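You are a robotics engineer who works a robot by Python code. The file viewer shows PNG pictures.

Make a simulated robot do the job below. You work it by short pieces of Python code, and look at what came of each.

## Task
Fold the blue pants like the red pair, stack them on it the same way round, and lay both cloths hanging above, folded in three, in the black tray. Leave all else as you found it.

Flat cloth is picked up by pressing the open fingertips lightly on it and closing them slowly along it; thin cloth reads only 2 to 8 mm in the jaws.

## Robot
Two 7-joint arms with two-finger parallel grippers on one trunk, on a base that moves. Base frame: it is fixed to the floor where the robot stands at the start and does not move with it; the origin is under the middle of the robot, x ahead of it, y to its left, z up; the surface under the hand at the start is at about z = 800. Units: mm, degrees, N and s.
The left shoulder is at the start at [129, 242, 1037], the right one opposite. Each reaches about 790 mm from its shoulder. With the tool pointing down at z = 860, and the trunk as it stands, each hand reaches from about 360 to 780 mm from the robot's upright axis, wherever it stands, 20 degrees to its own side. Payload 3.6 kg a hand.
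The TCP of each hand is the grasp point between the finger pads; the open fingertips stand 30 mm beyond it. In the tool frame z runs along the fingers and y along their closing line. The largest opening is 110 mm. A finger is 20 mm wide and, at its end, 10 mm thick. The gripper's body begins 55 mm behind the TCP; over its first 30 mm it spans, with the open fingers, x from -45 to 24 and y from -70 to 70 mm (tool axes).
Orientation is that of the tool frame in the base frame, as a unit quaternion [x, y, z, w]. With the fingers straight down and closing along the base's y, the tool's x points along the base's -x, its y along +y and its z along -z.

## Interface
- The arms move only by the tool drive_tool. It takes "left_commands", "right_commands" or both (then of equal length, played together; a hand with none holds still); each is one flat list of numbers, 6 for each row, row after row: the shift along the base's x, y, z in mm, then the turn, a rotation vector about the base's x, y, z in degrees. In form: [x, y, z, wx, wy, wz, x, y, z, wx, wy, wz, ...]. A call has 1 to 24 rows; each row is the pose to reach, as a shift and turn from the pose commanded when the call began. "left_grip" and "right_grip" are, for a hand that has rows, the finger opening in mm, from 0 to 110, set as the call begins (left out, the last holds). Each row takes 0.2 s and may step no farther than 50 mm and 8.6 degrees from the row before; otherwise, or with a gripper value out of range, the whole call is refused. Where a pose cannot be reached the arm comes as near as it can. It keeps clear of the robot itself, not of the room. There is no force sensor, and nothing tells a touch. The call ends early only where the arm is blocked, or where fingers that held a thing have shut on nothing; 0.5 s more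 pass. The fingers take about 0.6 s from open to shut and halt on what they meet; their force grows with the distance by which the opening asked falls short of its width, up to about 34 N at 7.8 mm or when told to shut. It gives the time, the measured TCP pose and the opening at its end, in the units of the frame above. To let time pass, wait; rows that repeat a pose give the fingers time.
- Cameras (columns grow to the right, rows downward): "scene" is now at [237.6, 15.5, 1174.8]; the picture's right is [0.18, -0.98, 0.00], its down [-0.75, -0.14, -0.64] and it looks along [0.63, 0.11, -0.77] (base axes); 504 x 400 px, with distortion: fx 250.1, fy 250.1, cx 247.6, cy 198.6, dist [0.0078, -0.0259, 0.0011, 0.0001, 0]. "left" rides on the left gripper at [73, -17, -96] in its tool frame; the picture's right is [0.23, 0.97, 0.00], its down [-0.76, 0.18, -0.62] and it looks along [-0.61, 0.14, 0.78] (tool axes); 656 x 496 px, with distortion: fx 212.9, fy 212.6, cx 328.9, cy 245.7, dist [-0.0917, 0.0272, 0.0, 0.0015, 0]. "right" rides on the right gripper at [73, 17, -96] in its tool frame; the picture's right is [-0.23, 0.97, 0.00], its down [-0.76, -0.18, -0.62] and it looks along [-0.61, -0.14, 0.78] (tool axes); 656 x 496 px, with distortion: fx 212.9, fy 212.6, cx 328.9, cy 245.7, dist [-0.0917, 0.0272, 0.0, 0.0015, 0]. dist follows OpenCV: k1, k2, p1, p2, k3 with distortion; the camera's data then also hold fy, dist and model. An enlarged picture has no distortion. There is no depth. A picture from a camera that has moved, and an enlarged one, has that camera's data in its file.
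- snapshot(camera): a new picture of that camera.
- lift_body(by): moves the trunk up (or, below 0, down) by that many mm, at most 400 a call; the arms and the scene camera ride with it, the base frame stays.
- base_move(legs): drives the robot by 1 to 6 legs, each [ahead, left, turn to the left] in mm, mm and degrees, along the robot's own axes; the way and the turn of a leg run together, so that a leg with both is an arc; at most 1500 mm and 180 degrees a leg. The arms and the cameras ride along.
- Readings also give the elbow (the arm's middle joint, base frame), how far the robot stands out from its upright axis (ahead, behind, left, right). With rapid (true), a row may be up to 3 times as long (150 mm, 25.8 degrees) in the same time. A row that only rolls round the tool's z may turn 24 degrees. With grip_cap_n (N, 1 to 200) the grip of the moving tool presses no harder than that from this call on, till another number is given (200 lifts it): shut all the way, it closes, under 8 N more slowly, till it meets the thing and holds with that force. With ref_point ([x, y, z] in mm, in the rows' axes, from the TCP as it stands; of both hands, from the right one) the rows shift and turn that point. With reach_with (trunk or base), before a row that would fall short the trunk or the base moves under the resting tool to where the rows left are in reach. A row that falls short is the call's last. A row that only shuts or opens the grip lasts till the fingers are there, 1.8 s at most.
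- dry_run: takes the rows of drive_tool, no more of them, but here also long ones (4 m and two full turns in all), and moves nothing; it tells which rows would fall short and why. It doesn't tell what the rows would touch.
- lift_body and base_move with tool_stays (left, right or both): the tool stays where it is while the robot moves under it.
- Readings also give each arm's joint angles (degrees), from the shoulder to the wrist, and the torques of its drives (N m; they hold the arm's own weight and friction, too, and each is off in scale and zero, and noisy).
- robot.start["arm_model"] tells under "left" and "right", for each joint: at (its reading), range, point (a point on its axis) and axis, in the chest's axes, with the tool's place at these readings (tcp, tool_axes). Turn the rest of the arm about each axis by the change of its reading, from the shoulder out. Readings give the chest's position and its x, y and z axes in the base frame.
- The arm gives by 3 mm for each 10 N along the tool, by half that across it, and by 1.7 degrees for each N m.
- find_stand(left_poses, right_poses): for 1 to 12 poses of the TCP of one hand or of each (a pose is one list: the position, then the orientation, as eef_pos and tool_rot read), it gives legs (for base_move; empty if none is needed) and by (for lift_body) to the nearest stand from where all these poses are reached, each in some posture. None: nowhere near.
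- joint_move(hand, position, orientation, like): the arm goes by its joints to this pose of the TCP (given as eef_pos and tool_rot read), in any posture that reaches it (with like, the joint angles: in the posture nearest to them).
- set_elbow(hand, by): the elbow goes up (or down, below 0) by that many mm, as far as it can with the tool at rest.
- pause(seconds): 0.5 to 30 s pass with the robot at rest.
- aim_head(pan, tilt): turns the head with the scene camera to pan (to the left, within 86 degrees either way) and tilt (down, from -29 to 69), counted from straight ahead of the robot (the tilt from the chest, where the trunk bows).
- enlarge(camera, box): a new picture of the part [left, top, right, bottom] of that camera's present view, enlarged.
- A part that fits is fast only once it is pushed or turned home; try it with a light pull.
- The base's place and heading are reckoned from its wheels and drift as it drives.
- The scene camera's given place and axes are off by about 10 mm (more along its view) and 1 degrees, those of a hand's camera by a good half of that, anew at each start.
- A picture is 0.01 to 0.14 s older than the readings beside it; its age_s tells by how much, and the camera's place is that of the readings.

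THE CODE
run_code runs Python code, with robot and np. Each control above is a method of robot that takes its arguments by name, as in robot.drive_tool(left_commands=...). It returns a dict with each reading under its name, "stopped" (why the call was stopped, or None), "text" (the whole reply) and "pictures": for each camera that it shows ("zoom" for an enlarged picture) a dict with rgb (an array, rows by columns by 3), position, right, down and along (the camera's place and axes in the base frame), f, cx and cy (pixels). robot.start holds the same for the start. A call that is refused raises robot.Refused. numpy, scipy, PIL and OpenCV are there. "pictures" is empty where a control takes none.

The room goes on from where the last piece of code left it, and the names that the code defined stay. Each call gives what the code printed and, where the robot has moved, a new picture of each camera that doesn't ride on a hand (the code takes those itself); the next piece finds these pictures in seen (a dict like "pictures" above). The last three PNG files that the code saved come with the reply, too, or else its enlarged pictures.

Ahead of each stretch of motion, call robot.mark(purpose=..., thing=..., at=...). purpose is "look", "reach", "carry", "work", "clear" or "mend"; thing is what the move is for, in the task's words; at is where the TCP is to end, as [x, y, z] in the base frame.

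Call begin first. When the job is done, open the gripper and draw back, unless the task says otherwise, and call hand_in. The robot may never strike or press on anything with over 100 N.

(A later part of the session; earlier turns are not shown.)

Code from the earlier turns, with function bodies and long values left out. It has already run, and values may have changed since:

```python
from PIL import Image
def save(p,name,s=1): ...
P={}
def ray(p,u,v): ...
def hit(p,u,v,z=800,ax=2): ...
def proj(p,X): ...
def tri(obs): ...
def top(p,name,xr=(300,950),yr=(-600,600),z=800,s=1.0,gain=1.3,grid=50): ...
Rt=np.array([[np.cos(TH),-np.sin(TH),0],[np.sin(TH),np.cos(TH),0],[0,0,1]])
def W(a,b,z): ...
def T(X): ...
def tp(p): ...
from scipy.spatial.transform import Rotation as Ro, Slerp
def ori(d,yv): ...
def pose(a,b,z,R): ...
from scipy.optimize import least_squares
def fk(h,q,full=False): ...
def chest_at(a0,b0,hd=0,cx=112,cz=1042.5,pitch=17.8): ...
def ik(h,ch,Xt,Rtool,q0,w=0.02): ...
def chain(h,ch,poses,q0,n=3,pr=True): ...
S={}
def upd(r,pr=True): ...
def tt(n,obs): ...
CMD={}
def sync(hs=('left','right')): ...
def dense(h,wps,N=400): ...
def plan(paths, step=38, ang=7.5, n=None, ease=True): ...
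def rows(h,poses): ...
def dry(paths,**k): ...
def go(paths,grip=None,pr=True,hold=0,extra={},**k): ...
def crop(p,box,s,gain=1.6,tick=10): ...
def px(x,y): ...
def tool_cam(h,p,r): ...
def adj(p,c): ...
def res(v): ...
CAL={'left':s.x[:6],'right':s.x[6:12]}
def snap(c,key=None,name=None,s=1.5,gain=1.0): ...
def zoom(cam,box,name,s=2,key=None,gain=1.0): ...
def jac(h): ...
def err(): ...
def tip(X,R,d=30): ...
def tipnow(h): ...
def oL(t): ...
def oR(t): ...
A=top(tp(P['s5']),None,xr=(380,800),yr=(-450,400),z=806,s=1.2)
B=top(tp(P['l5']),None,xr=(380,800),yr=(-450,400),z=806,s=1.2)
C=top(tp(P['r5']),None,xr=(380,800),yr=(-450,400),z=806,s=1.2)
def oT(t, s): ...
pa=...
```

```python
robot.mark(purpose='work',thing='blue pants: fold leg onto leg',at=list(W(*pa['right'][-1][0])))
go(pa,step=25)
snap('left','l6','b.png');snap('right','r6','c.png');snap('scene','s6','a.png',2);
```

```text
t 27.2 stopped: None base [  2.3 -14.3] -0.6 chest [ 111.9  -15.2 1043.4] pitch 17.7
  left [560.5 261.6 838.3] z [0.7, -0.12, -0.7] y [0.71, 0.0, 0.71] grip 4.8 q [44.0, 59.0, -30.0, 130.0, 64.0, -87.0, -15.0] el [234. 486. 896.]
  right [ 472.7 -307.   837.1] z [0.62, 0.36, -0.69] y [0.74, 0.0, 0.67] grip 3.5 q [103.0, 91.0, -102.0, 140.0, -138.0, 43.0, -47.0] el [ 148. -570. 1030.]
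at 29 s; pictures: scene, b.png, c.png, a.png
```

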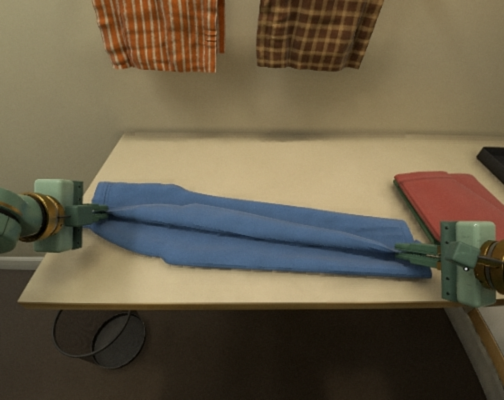

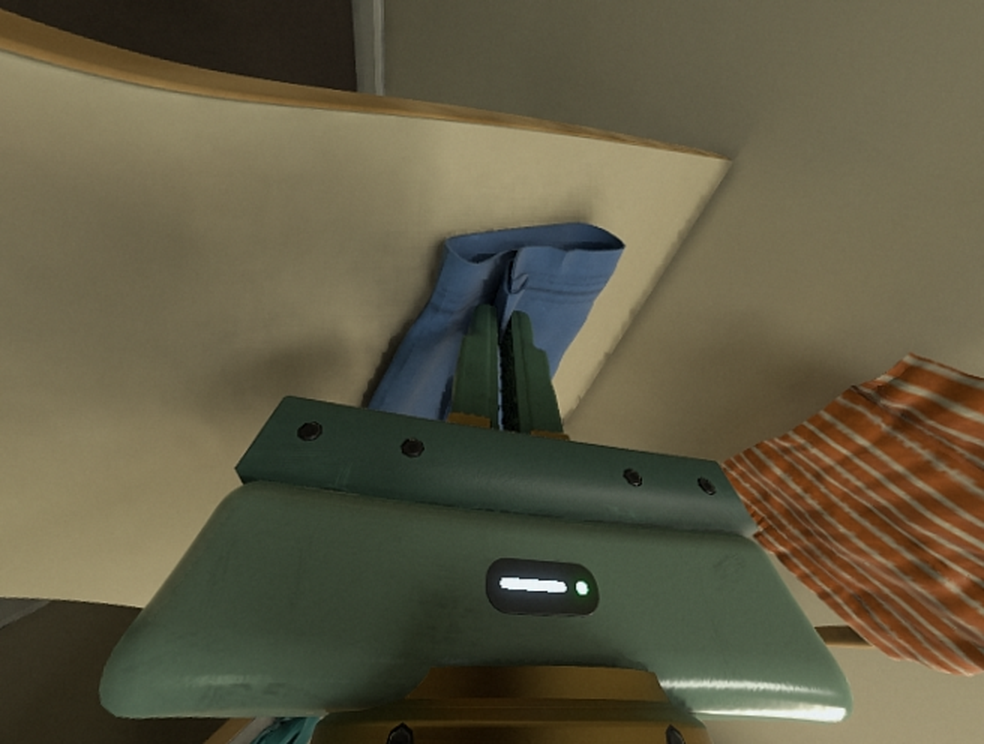

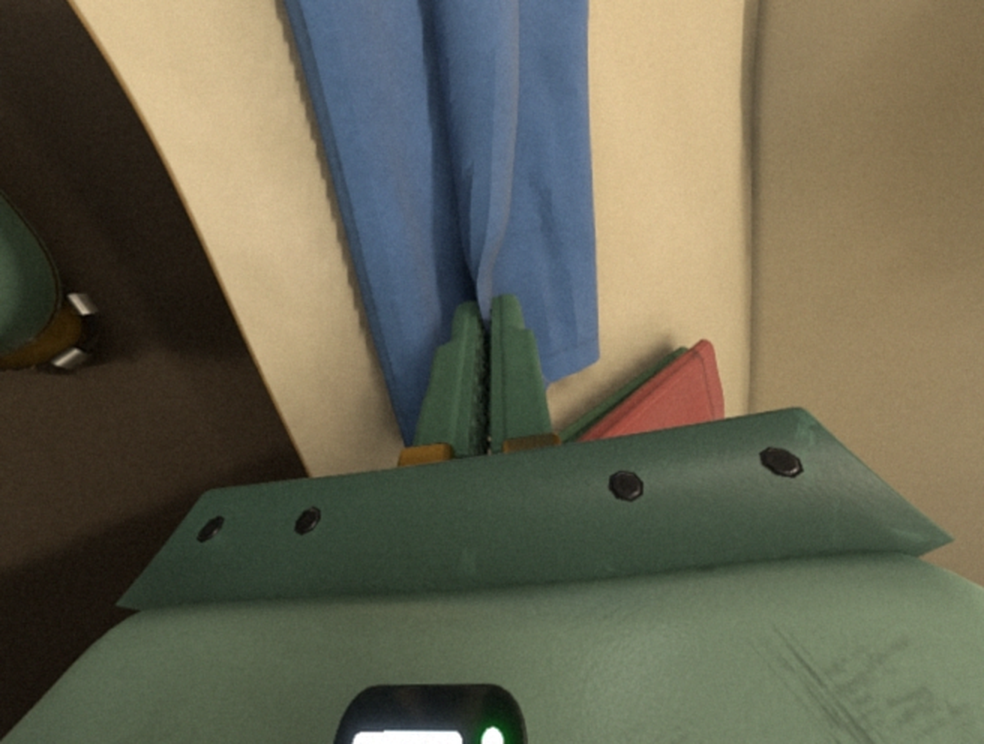

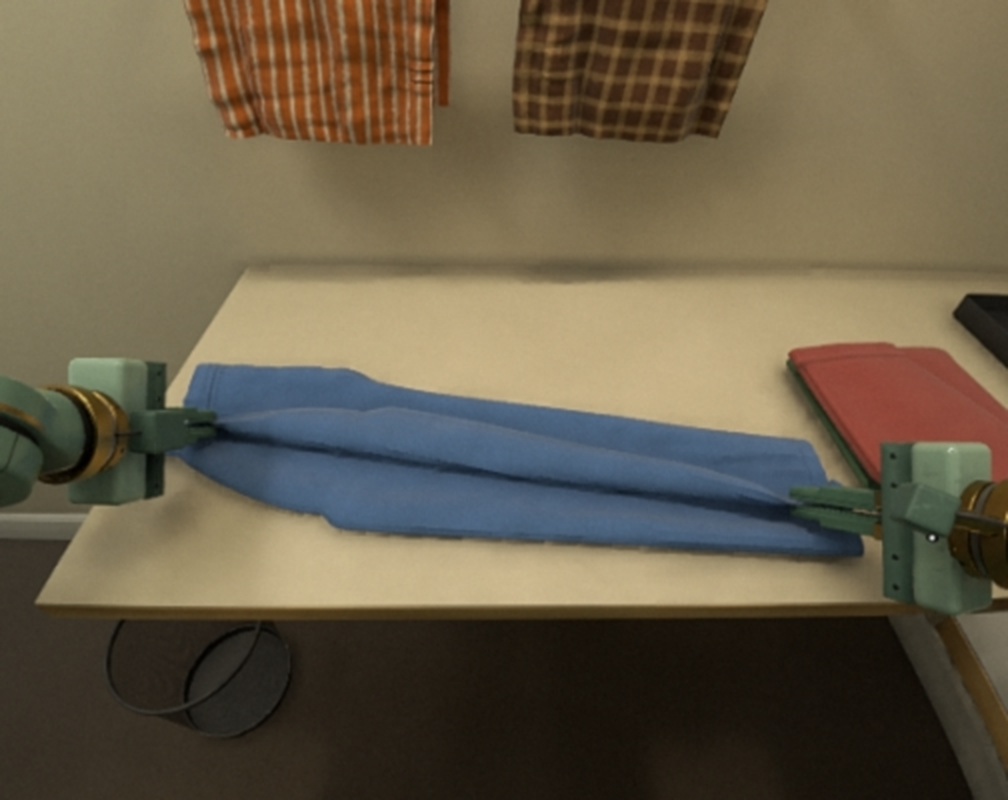

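```python
zoom('left',[270,130,440,260],'b.png',s=1.4,gain=1.5);zoom('right',[200,0,440,240],'c.png',s=1.4,gain=1.5);zoom('scene',[80,160,260,290],'a.png',gain=1.5);
```

```text
at 30 s; pictures: b.png, c.png, a.png
```

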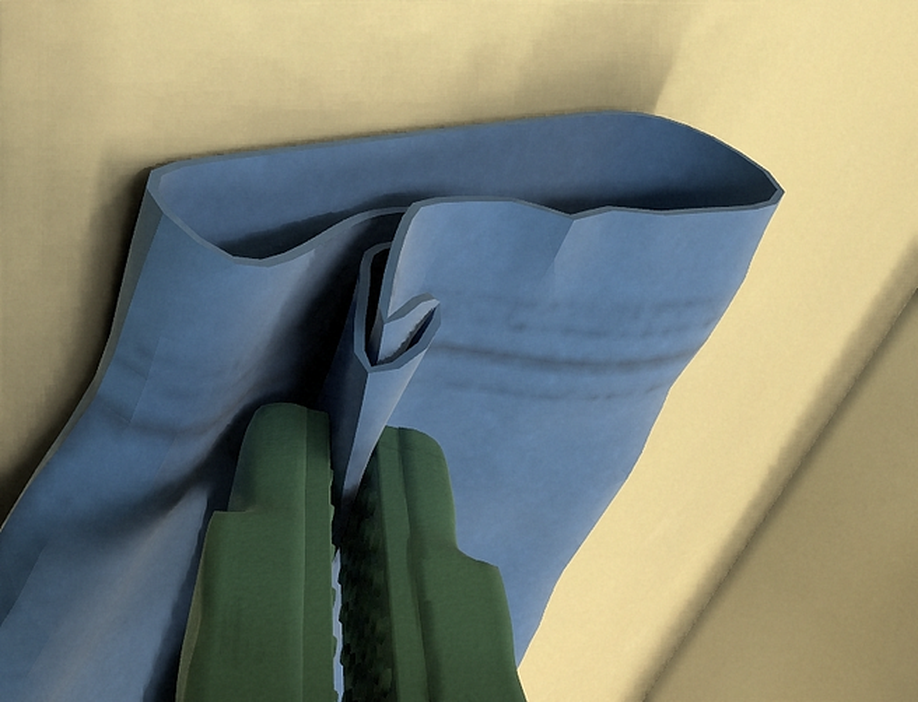

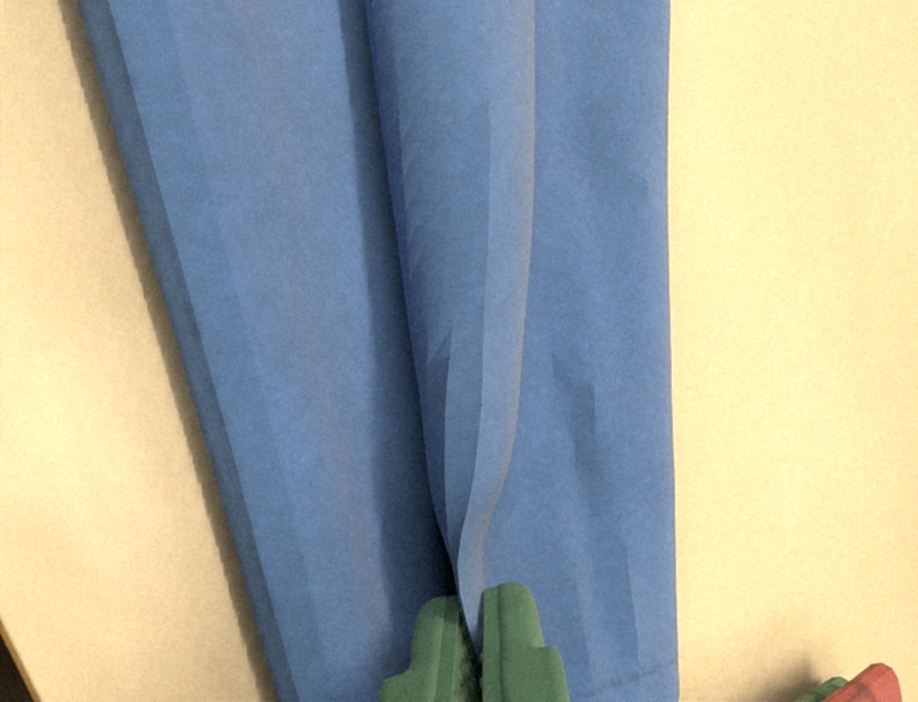

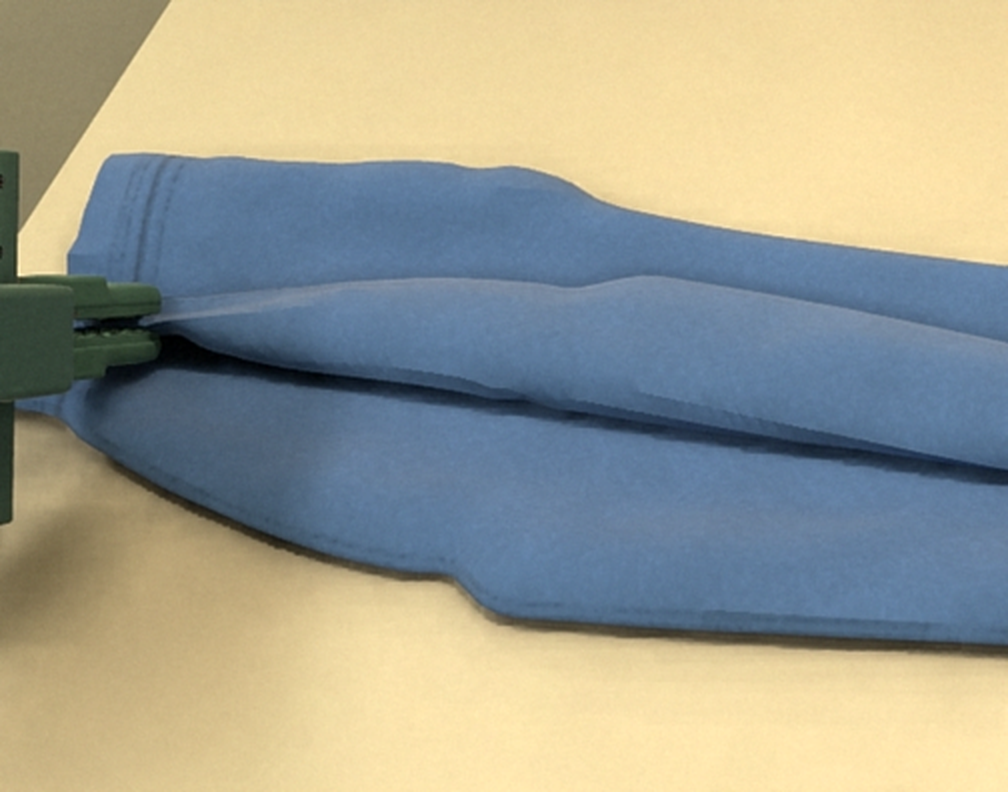

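```python
pa={'left':[tip([578,258,824],oT(45,-.12)),tip([555,260,832],oT(43,-.12)),tip([528,265,865],oT(32,-.12))],
    'right':[tip([489,-297,823],oT(41,.38)),tip([468,-298,832],oT(34,.38)),tip([450,-305,868],oT(22,.38))]}
dry(pa,step=12)
robot.mark(purpose='clear',thing='blue pants',at=list(W(*pa['right'][-1][0])))
go(pa,step=12,grip={'left':30,'right':30})
snap('left','l7','b.png');snap('right','r7','c.png');snap('scene','s7','a.png',2);
```

```text
8 rows: every row is in reach
t 32.4 stopped: None base [  2.3 -14.3] -0.6 chest [ 111.9  -15.2 1043.4] pitch 17.7
  left [512.3 268.2 890.4] z [0.53, -0.12, -0.84] y [0.85, -0.0, 0.53] grip 29.8 q [59.0, 66.0, -31.0, 134.0, 96.0, -105.0, -4.0] el [245. 505. 949.]
  right [ 439.5 -315.9  893.4] z [0.36, 0.35, -0.87] y [0.93, -0.0, 0.38] grip 29.5 q [111.0, 91.0, -88.0, 137.0, -108.0, 74.0, -69.0] el [ 151. -570. 1040.]
at 32 s; pictures: scene, b.png, c.png, a.png
```

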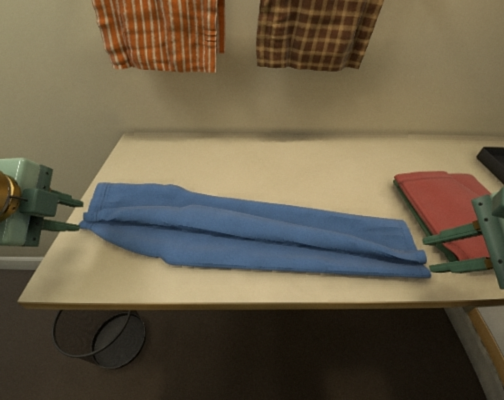

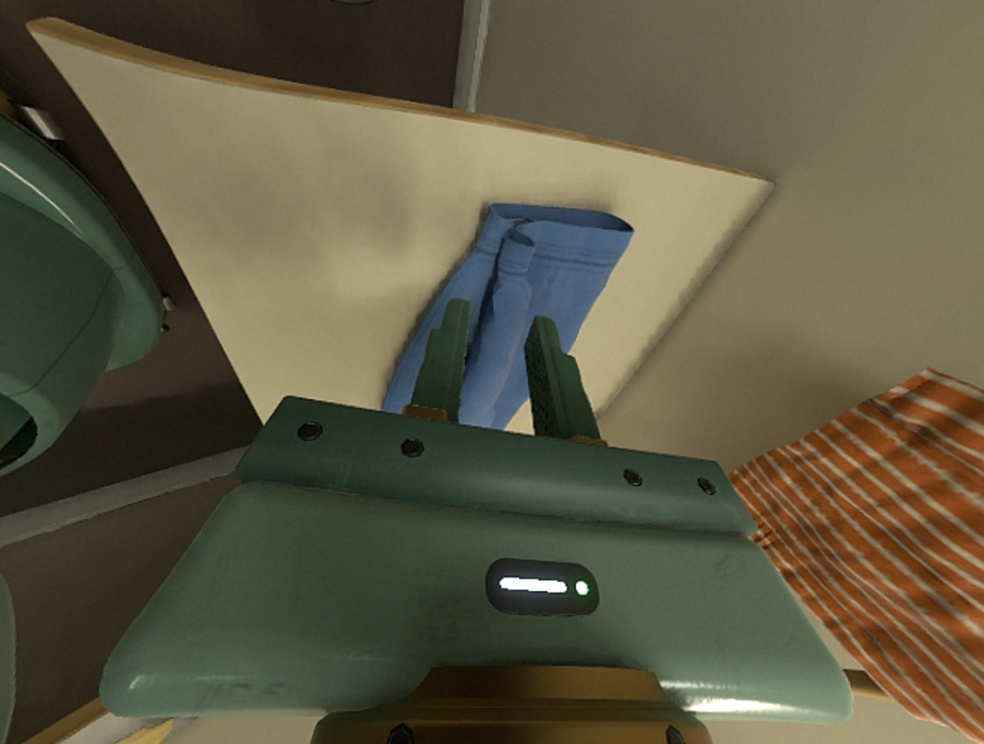

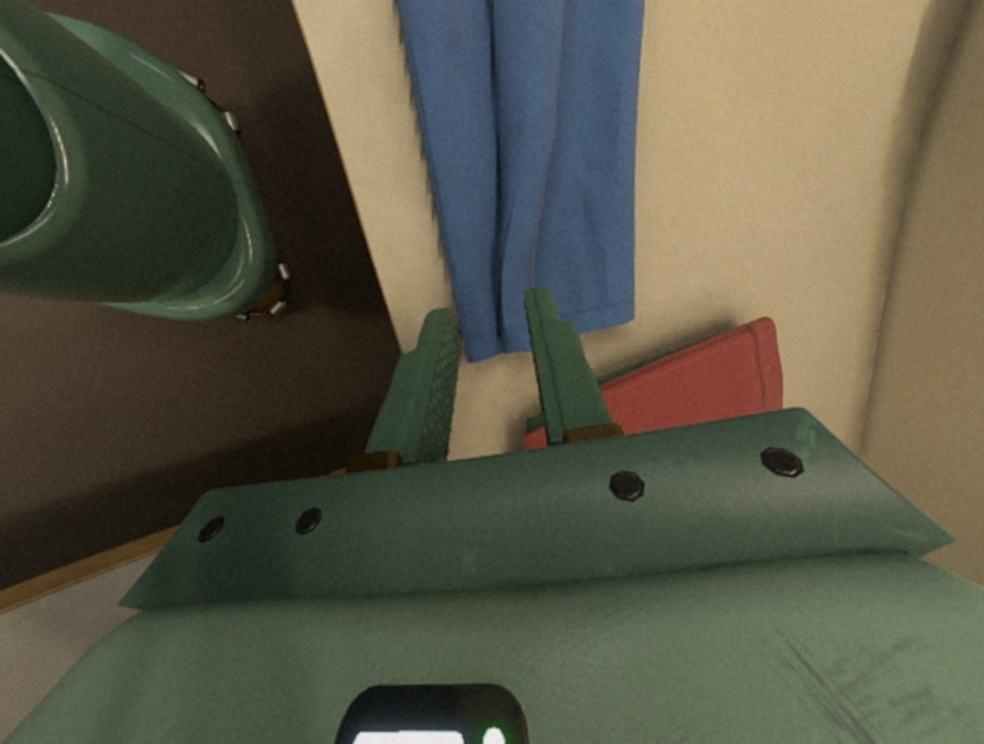

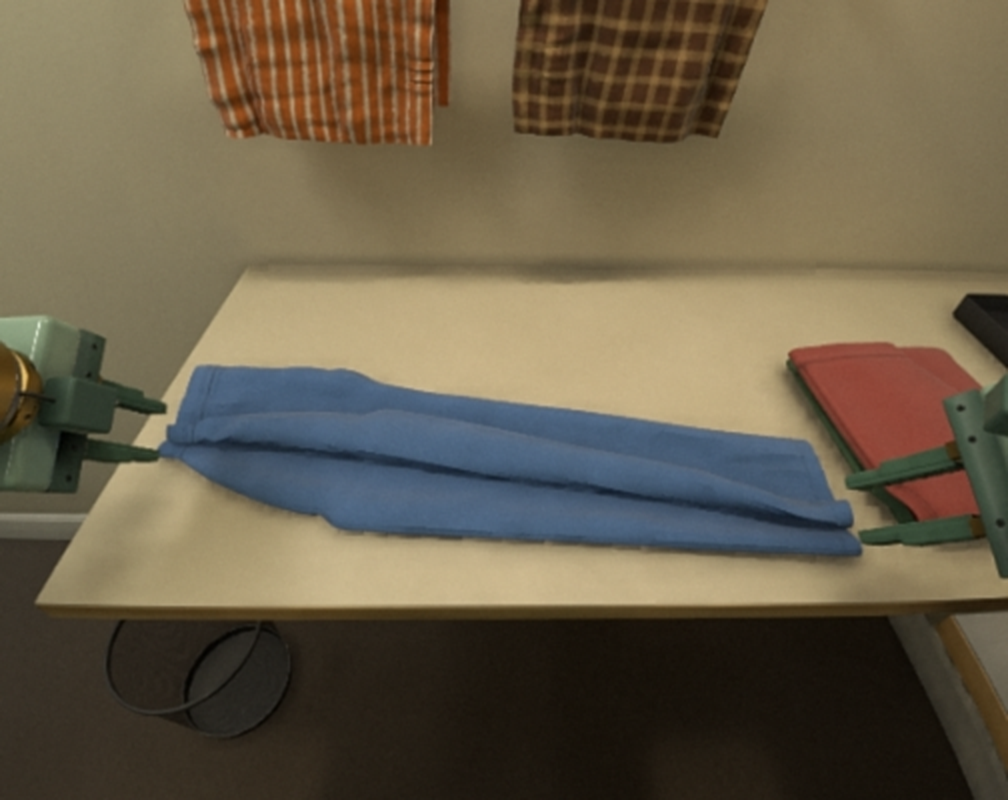

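```python
zoom('left',[240,120,440,300],'b.png',s=1.4,gain=1.5,key='zl7');zoom('scene',[70,160,260,300],'a.png',gain=1.5,key='zs7');
A=top(tp(P['s7']),None,xr=(380,750),yr=(-450,400),z=812,s=1.2)
B=top(tp(P['l7']),None,xr=(380,750),yr=(-450,400),z=812,s=1.2)
C=top(tp(P['r7']),None,xr=(380,750),yr=(-450,400),z=812,s=1.2)
Image.fromarray(np.vstack([A,B,C])).save('c.png')
```

```text
at 32 s; pictures: b.png, a.png, c.png
```

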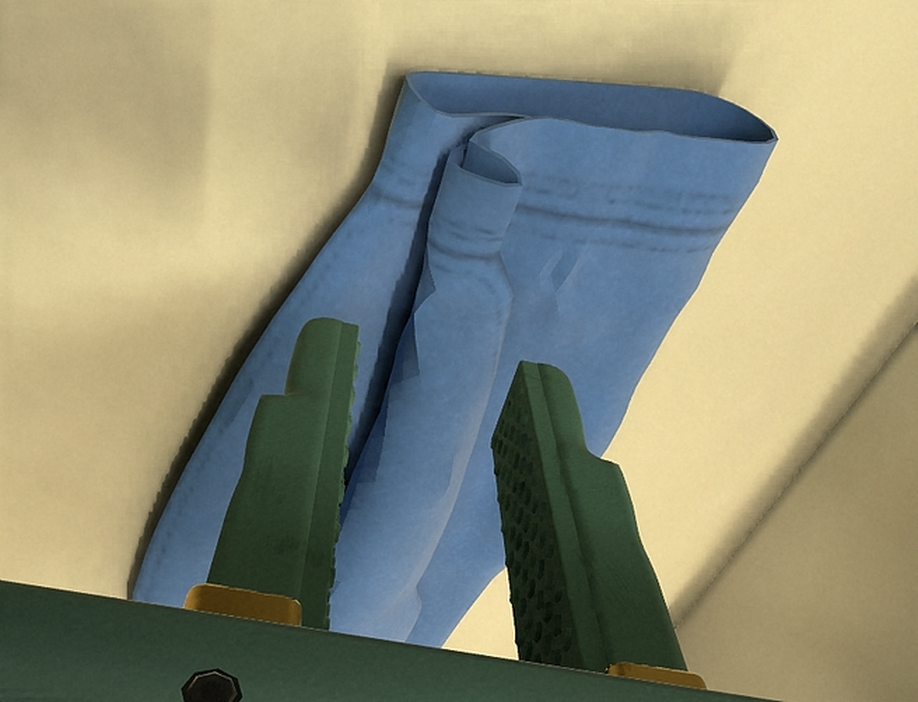

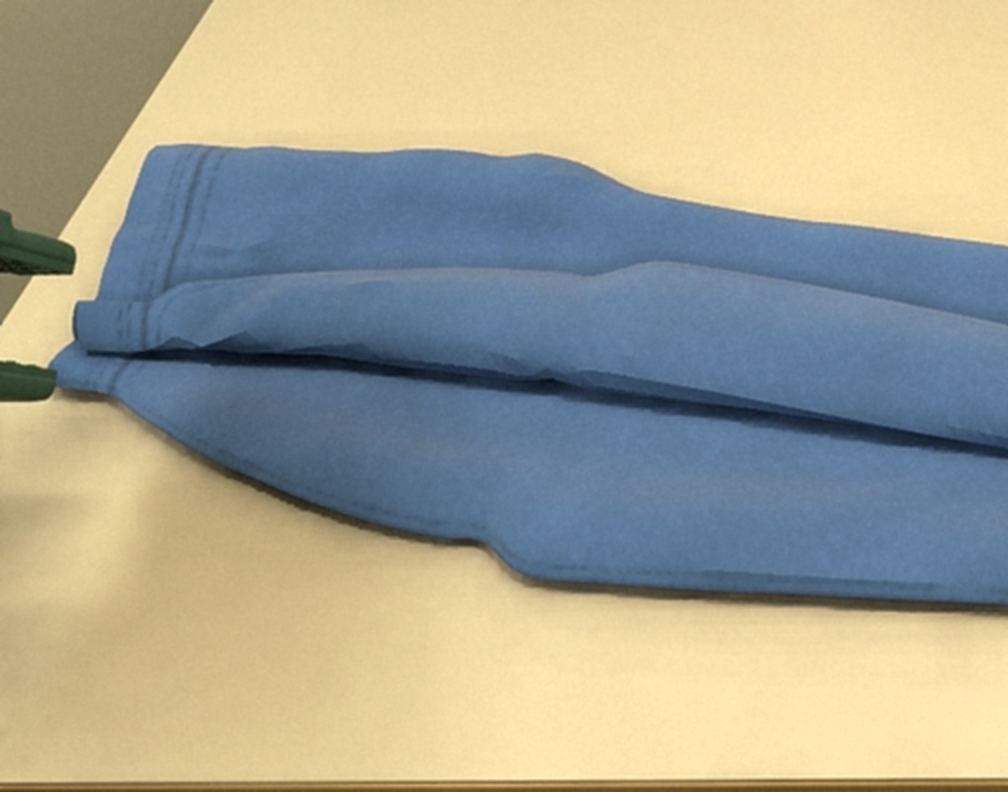

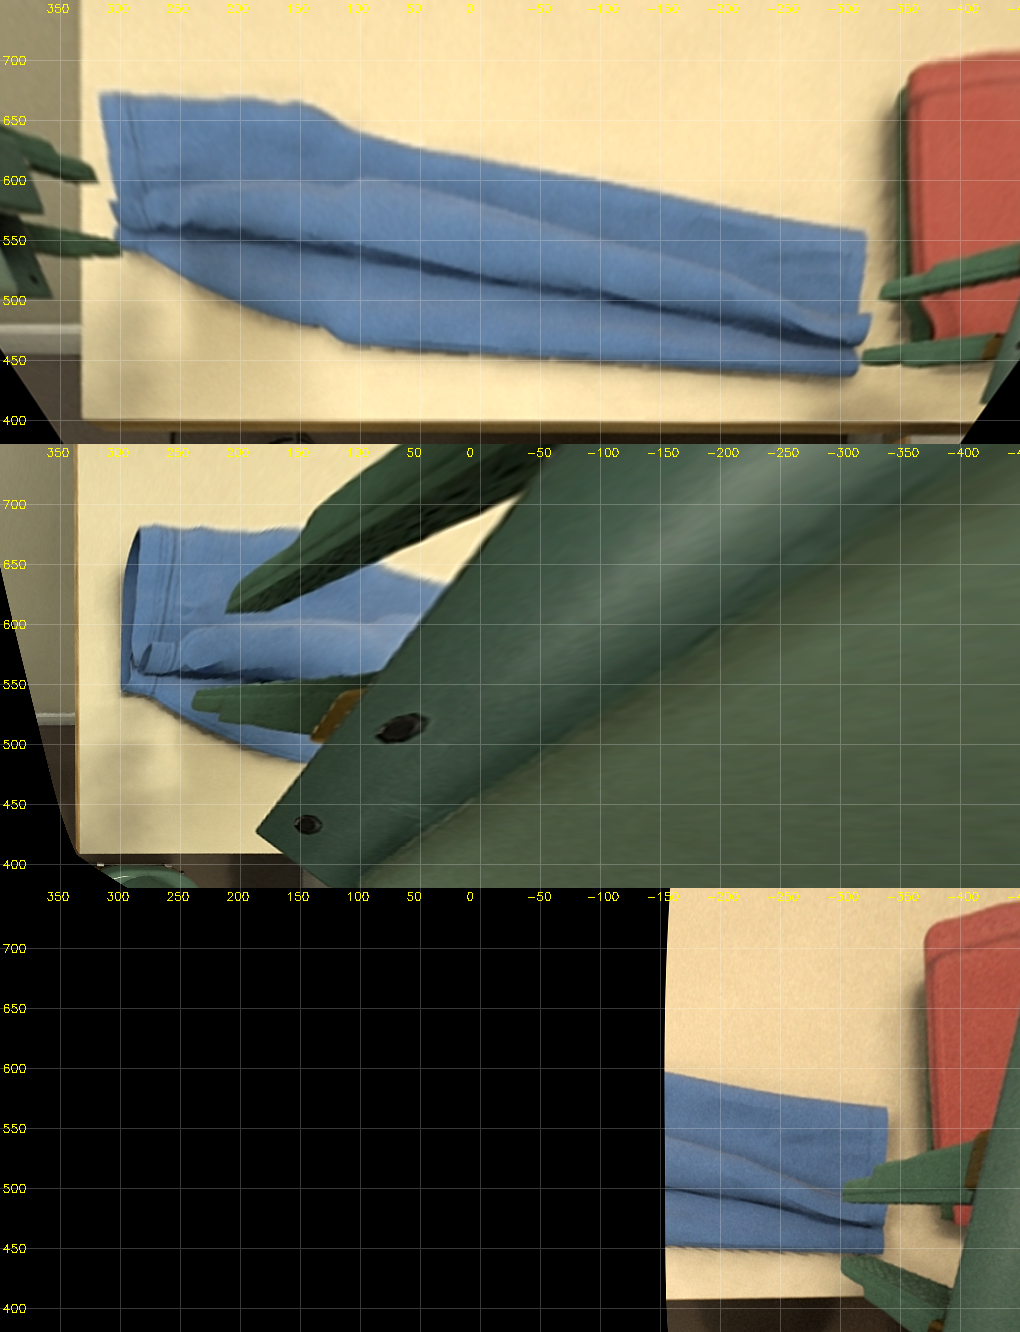

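```python
def tw(pos,R,loc): return np.array(pos)+R.as_matrix()@np.array(loc,float)
st=robot.start;Rl=Ro.from_quat(st['left_tool_rot']);Rr=Ro.from_quat(st['right_tool_rot'])
obs=[(P['scene0'],tw(st['right_eef_pos'],Rr,(10,60,30)),(589,391)),(P['scene0'],tw(st['right_eef_pos'],Rr,(10,-60,30)),(761,416)),
(P['scene0'],tw(st['left_eef_pos'],Rl,(10,60,30)),(171,329)),(P['scene0'],tw(st['left_eef_pos'],Rl,(10,-60,30)),(318,351)),
(P['s_right'],tw(st['right_eef_pos'],Rr,(10,60,30)),(217,523)),(P['s_right'],tw(st['right_eef_pos'],Rr,(10,-60,30)),(384,449))]
Rz=Ro.from_euler('z',9.2,degrees=True)
obs+=[(P['s1'],tw(W(621.5,-96.6,934.4),Rz*Rr,(10,60,30)),(507,436)),(P['s1'],tw(W(621.5,-96.6,934.4),Rz*Rr,(10,-60,30)),(668,439)),
(P['s1'],tw(W(609.4,223.3,952.5),Rz*Rl,(10,60,30)),(59,432)),(P['s1'],tw(W(609.4,223.3,952.5),Rz*Rl,(10,-60,30)),(223,435))]
Rl=Ro.from_quat(S['left_tool_rot']);Rr=Ro.from_quat(S['right_tool_rot'])
obs+=[(P['s7'],tw(S['left_eef_pos'],Rl,(-10,20,30)),(165,408)),(P['s7'],tw(S['left_eef_pos'],Rl,(-10,-20,30)),(160,454)),
(P['s7'],tw(S['right_eef_pos'],Rr,(10,20,30)),(847,481)),(P['s7'],tw(S['right_eef_pos'],Rr,(10,-20,30)),(862,537))]
def res(c):
    o=[]
    for p,X,uv in obs:o+=list((np.array(proj(adj(p,c),X))-(np.array(uv)/2-.25))/1.5)
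    return np.r_[o,c[:3]/np.array([8,8,15]),c[3:]/1.]
s=least_squares(res,np.zeros(6));print(s.x,(res(np.zeros(6))*1.5).round(1),(s.fun*1.5).round(1))
CAL['scene']=s.x
zs=adj(P['zs7'],CAL['scene']);s7=adj(P['s7'],CAL['scene'])
tt('cuff hip',[(zs,650/2,263/2),(P['zl7'],421/1.4,600/1.4)])
tt('cuff waist corner',[(zs,78/2,302/2),(P['zl7'],521/1.4,182/1.4)])
tt('centre fold waist',[(zs,150/2,148/2),(P['zl7'],777/1.4,139/1.4)])
tt('hem inner',[(s7,809/2,441/2),(P['r7'],634/1.5,320/1.5)])
tt('hem outer low',[(s7,860/2,552/2),(P['r7'],470/1.5,361/1.5)])
top(tp(s7),'a.png',xr=(380,750),yr=(-450,400),z=830,s=1.3);
```

```text
[ 6.5 -1.4 -5.7  0.4  0.3 -0.6] [ 6.8 -3.2  7.9 -4.1  2.3 -1.7  3.9 -2.6  5.9  0.   4.8 -1.5  6.8 -1.7  7.9 -3.   2.3 -0.6  4.7 -1.6  5.4 -0.7  4.6 -0.3  9.2 -3.   9.5 -3.9  0.
  0.   0.   0.   0.   0. ] [ 0.1 -0.1 -0.8 -0.3 -1.  -0.3 -0.5 -0.5  0.7  0.6 -0.4  0.2  0.7  0.7  0.4  0.1 -1.3 -0.3  0.2 -0.5  1.8  0.1  0.7  0.3  0.1  0.6 -0.1 -0.6  1.2
 -0.3 -0.6  0.6  0.5 -0.8]
cuff hip [603.5  86.2 814.8] [0.9 0.9]
cuff waist corner [566.4 284.9 831.2] [0.4 0.4]
centre fold waist [649.7 293.7 832. ] [0.1 0.1]
hem inner [ 563.1 -338.6  815.5] [1.2 1.2]
hem outer low [ 449.1 -337.5  802.5] [0.3 0.3]
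at 32 s; pictures: a.png
```

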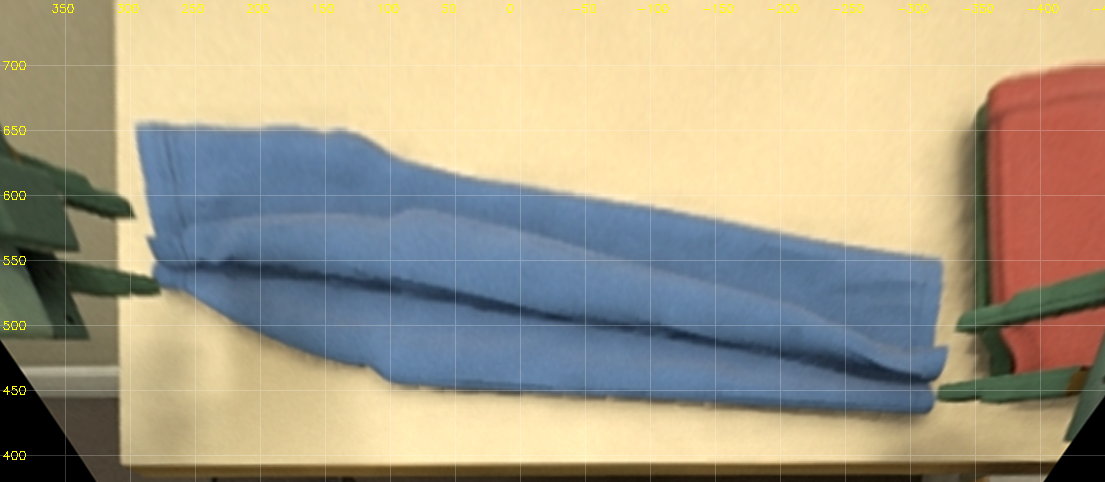

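```python
def oY(yaw=0,fw=0,side=0):
    # fingers down, closing along b; yaw about z; fw: fingers lean ahead; side: fingers lean to the left
    return Ro.from_rotvec(Rt@[0,0,np.radians(yaw)])*Ro.from_rotvec(Rt@[np.radians(side),0,0])*Ro.from_rotvec(Rt@[0,-np.radians(fw),0])*ori([0,0,-1],[0,1,0])
RL=oY(-3,-4);RR=oY(-13,-4)
pa={'left':[tip([570,150,880],oY(-40,10)),tip([616,62,850],RL),tip([617,60,830],RL)],
    'right':[tip([510,-230,880],oY(-45,8)),tip([565,-150,850],RR),tip([566,-150,828],RR)]}
dry(pa)
robot.mark(purpose='mend',thing='rolled edge of the blue pants',at=list(W(617,60,838)))
go(pa,grip={'left':70,'right':70})
snap('left','l8','b.png');snap('right','r8','c.png');snap('scene','s8');
A=top(tp(P['l8']),None,xr=(430,700),yr=(-300,250),z=816,s=1.8,grid=25)
B=top(tp(P['r8']),None,xr=(430,700),yr=(-300,250),z=813,s=1.8,grid=25)
Image.fromarray(np.vstack([A,B])).save('a.png')
```

```text
15 rows: every row is in reach
t 36.0 stopped: None base [  2.3 -14.3] -0.6 chest [ 112.5  -15.1 1042. ] pitch 17.8
  left [618.7  59.7 859.6] z [-0.07, 0.01, -1.0] y [0.05, 1.0, 0.0] grip 69.8 q [104.0, 15.0, -80.0, 70.0, 129.0, -124.0, 95.0] el [ 442.  275. 1018.]
  right [ 568.  -150.5  857.7] z [-0.07, 0.01, -1.0] y [0.23, 0.97, -0.0] grip 69.5 q [118.0, 29.0, -102.0, 91.0, -109.0, 101.0, -139.0] el [ 411. -386. 1081.]
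at 36 s; pictures: scene, b.png, c.png, a.png
```

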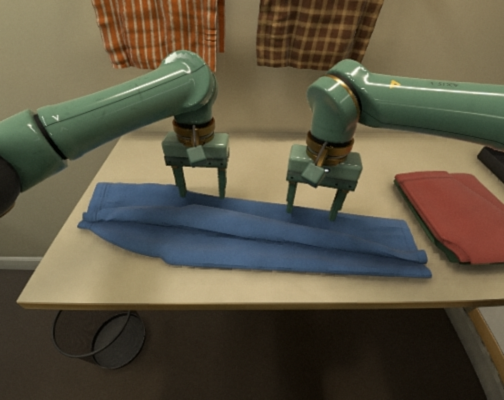

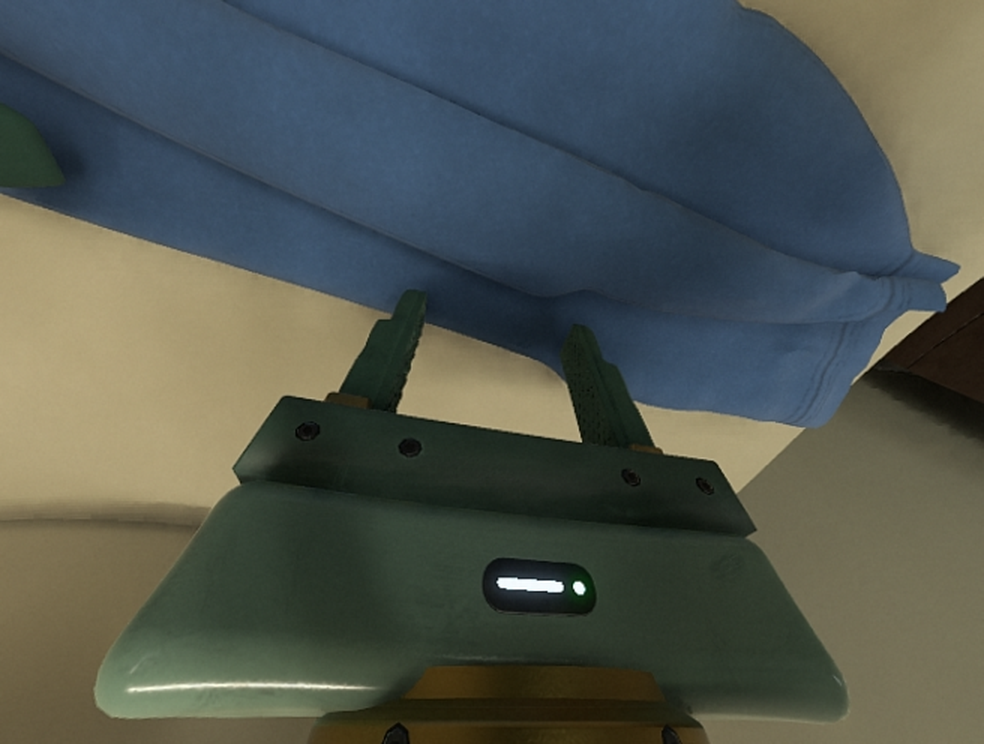

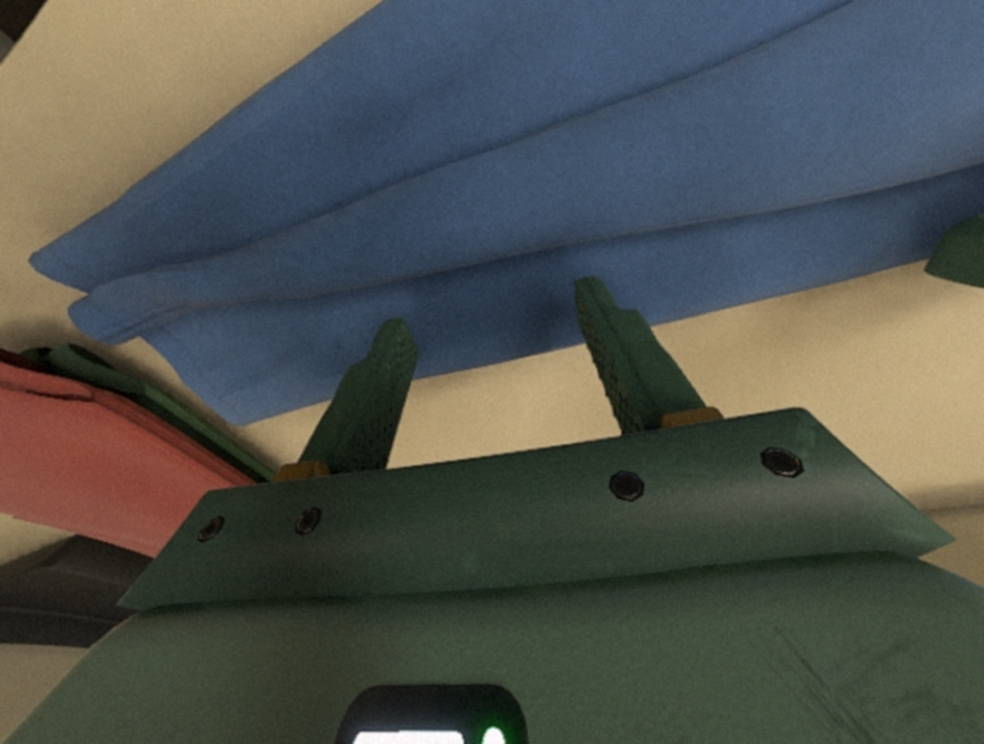

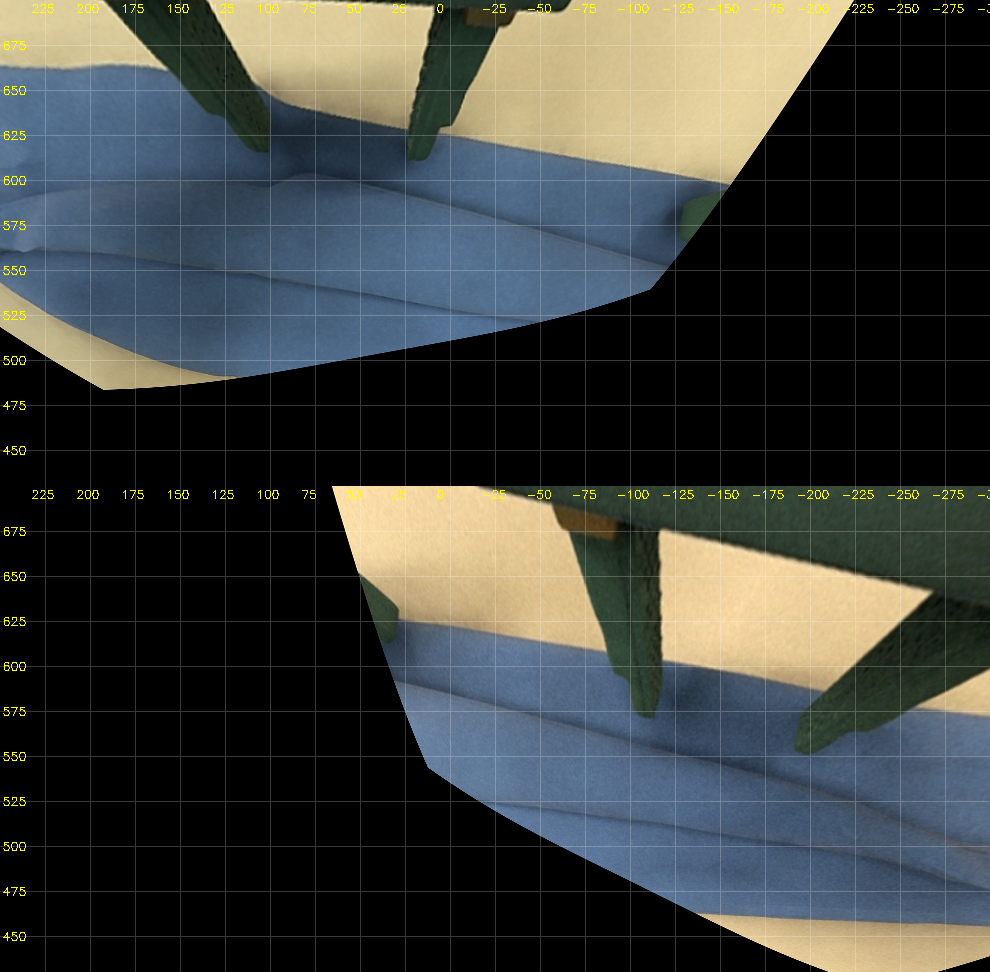

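```python
RL2=oY(-3,-10);RR2=oY(-13,-10)
pa={'left':[tip([616,60,811],RL),tip([603,60,809],RL),tip([580,61,815],RL),tip([548,63,828],RL2)],
    'right':[tip([565,-150,808],RR),tip([553,-148,806],RR),tip([534,-145,811],RR),tip([510,-141,822],RR2)]}
go(pa,step=11)
snap('left','l9','b.png');snap('right','r9','c.png');snap('scene','s9','a.png',2);
```

```text
t 38.5 stopped: None base [  2.3 -14.3] -0.6 chest [ 111.9  -15.1 1043.4] pitch 17.7
  left [553.2  63.7 856.9] z [-0.17, 0.01, -0.98] y [0.05, 1.0, -0.0] grip 69.8 q [104.0, 21.0, -83.0, 85.0, 138.0, -124.0, 106.0] el [ 434.  308. 1020.]
  right [ 515.  -141.9  851.2] z [-0.17, 0.04, -0.98] y [0.22, 0.97, -0.0] grip 69.5 q [116.0, 32.0, -101.0, 100.0, -106.0, 102.0, -133.0] el [ 406. -399. 1074.]
at 38 s; pictures: scene, b.png, c.png, a.png
```

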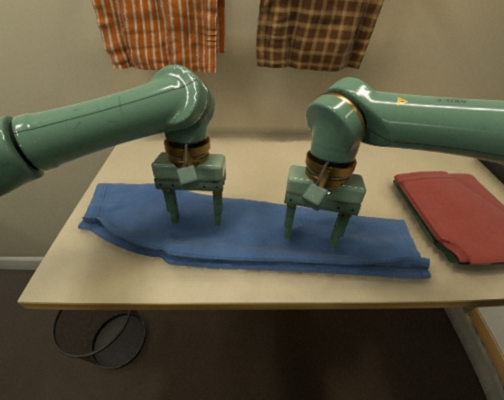

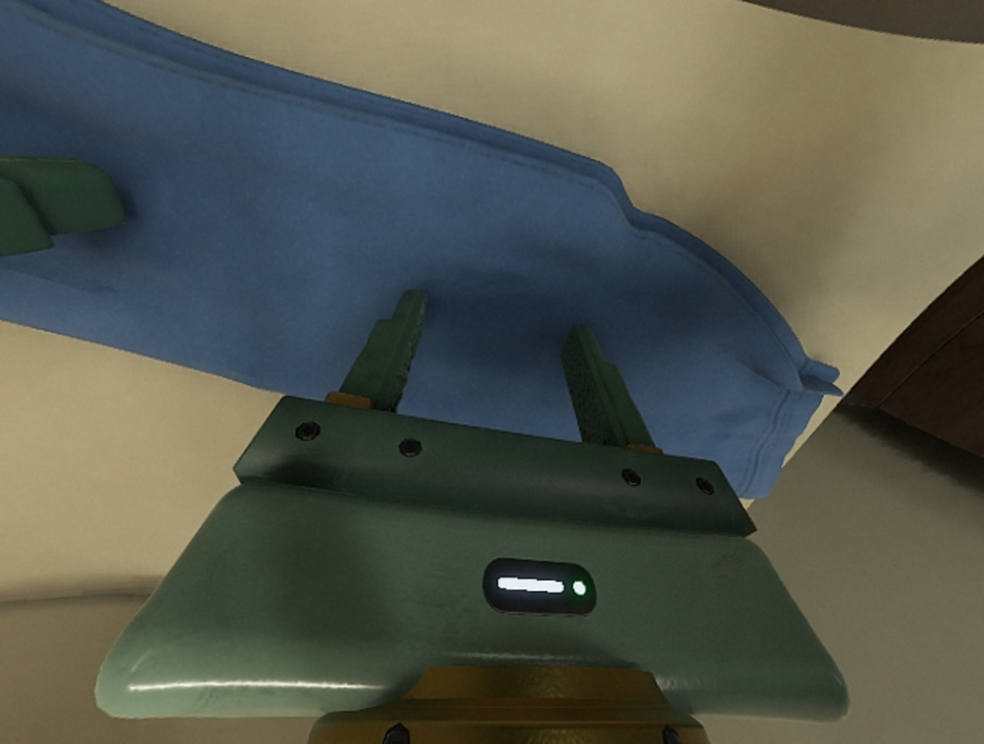

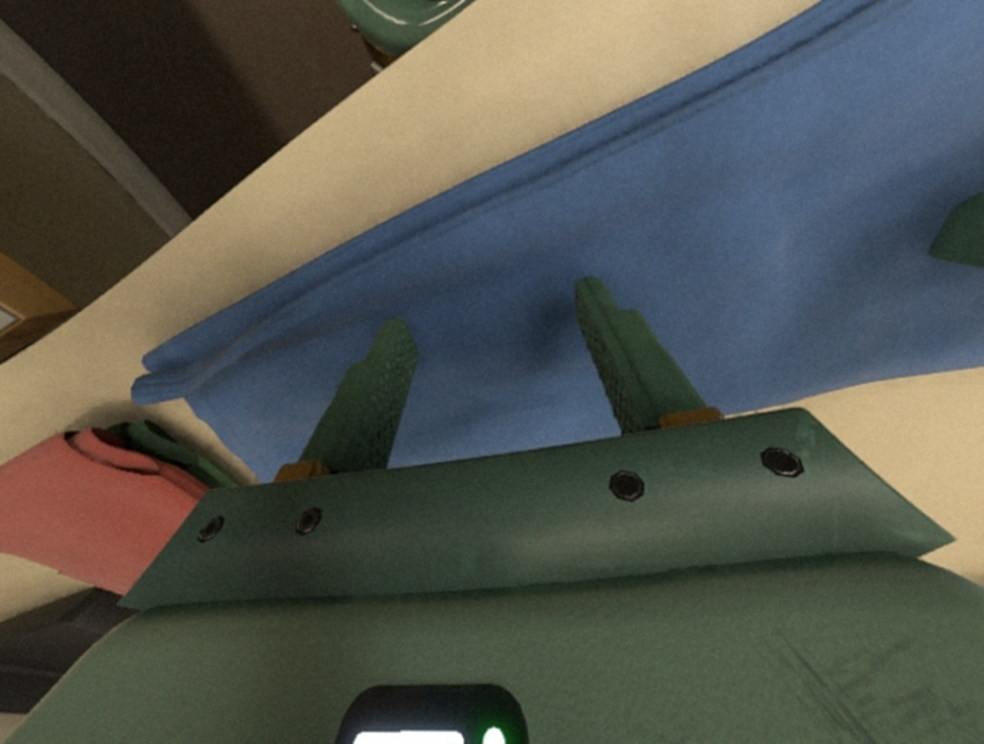

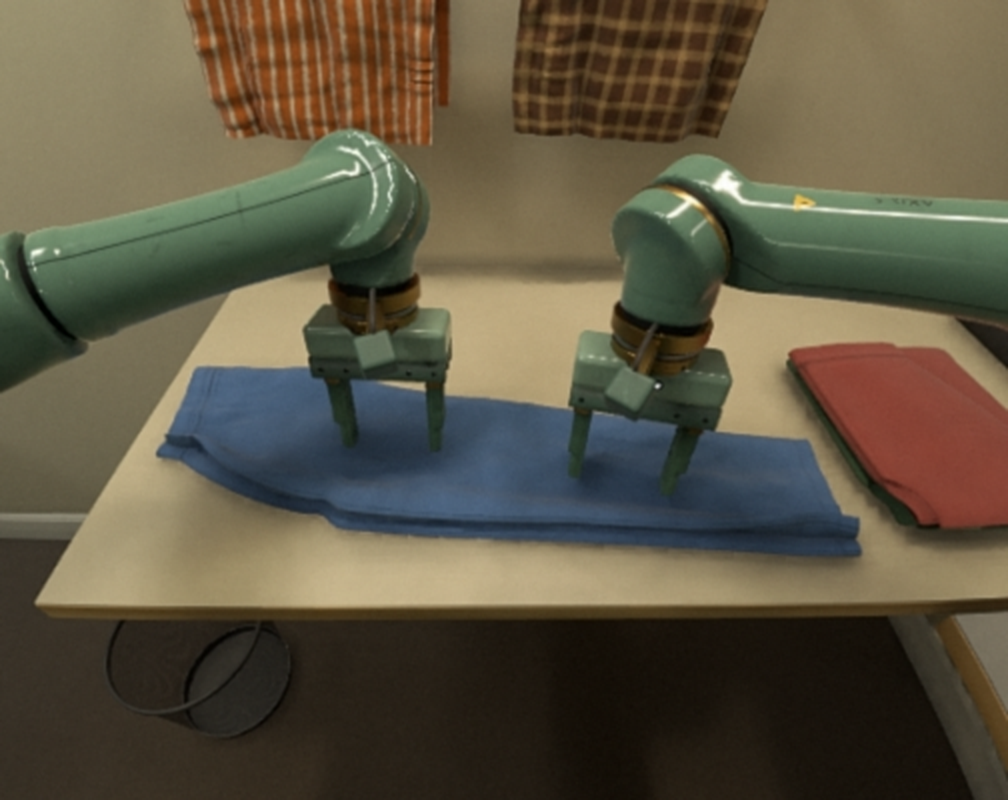

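```python
RL=oY(-3,0);RR=oY(-13,0)
robot.mark(purpose='work',thing='blue pants: slide clear of the stack',at=list(W(548,133,834)))
go({'left':[tip([548,63,804],RL)],'right':[tip([510,-141,800.5],RR)]},step=8)
err()
```

```text
t 39.8 stopped: None base [  2.3 -14.3] -0.6 chest [ 111.4  -15.1 1043.8] pitch 17.7
  left [548.1  63.2 835.7] z [0.0, 0.0, -1.0] y [0.05, 1.0, 0.0] grip 69.8 q [100.0, 24.0, -82.0, 96.0, 123.0, -118.0, 108.0] el [ 427.  325. 1000.]
  right [ 509.7 -140.4  831.2] z [0.0, 0.0, -1.0] y [0.22, 0.97, 0.0] grip 69.5 q [115.0, 33.0, -102.0, 108.0, -116.0, 96.0, -122.0] el [ 402. -407. 1069.]
left meas-cmd [0.1 0.2 1.7] tq [13.34, -0.53, 5.83, 0.18, 0.04, 0.13, 0.01] Jz [0.42, -0.02, 0.31, 0.04, 0.0, -0.0, -0.0]
right meas-cmd [-0.3  0.6  0.7] tq [14.01, -1.03, 7.59, -0.94, -0.06, -0.17, -0.11] Jz [0.38, 0.02, 0.31, -0.02, -0.0, -0.0, -0.0]
at 40 s; pictures: scene
```

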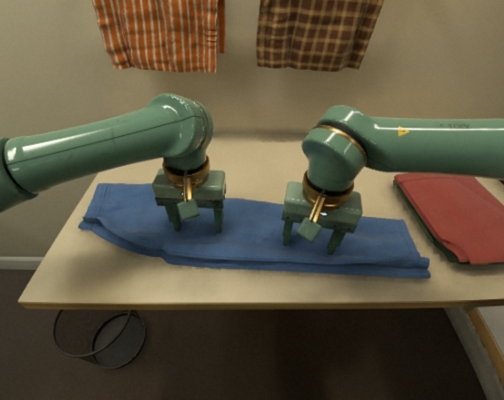

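```python
go({'left':[tip([548,63,803],RL),tip([548,70,803],RL),tip([549,90,803],RL)],'right':[tip([510,-141,797],RR),tip([510,-134,797],RR),tip([511,-114,797],RR)]},step=9)
err()
snap('scene','s10');top(tp(P['s10']),'a.png',xr=(380,750),yr=(-450,420),z=812,s=1.3);
```

```text
t 41.2 stopped: None base [  2.3 -14.3] -0.6 chest [ 111.6  -15.8 1042.2] pitch 17.8
  left [548.7  88.7 835.3] z [-0.0, -0.0, -1.0] y [0.05, 1.0, -0.0] grip 69.8 q [99.0, 28.0, -80.0, 98.0, 123.0, -119.0, 106.0] el [420. 347. 995.]
  right [ 510.9 -114.4  829.6] z [0.0, 0.0, -1.0] y [0.22, 0.97, 0.0] grip 69.5 q [115.0, 29.0, -102.0, 106.0, -115.0, 96.0, -120.0] el [ 414. -383. 1066.]
left meas-cmd [-0.3 -1.3  2.3] tq [13.03, 0.84, 4.8, -0.37, -0.11, -0.45, -0.04] Jz [0.42, -0.02, 0.31, 0.04, 0.0, 0.0, 0.0]
right meas-cmd [-0.1 -0.4  2.6] tq [10.85, -2.12, 6.07, -0.62, 0.13, -0.51, -0.05] Jz [0.38, 0.02, 0.31, -0.02, -0.0, -0.0, -0.0]
at 41 s; pictures: scene, a.png
```

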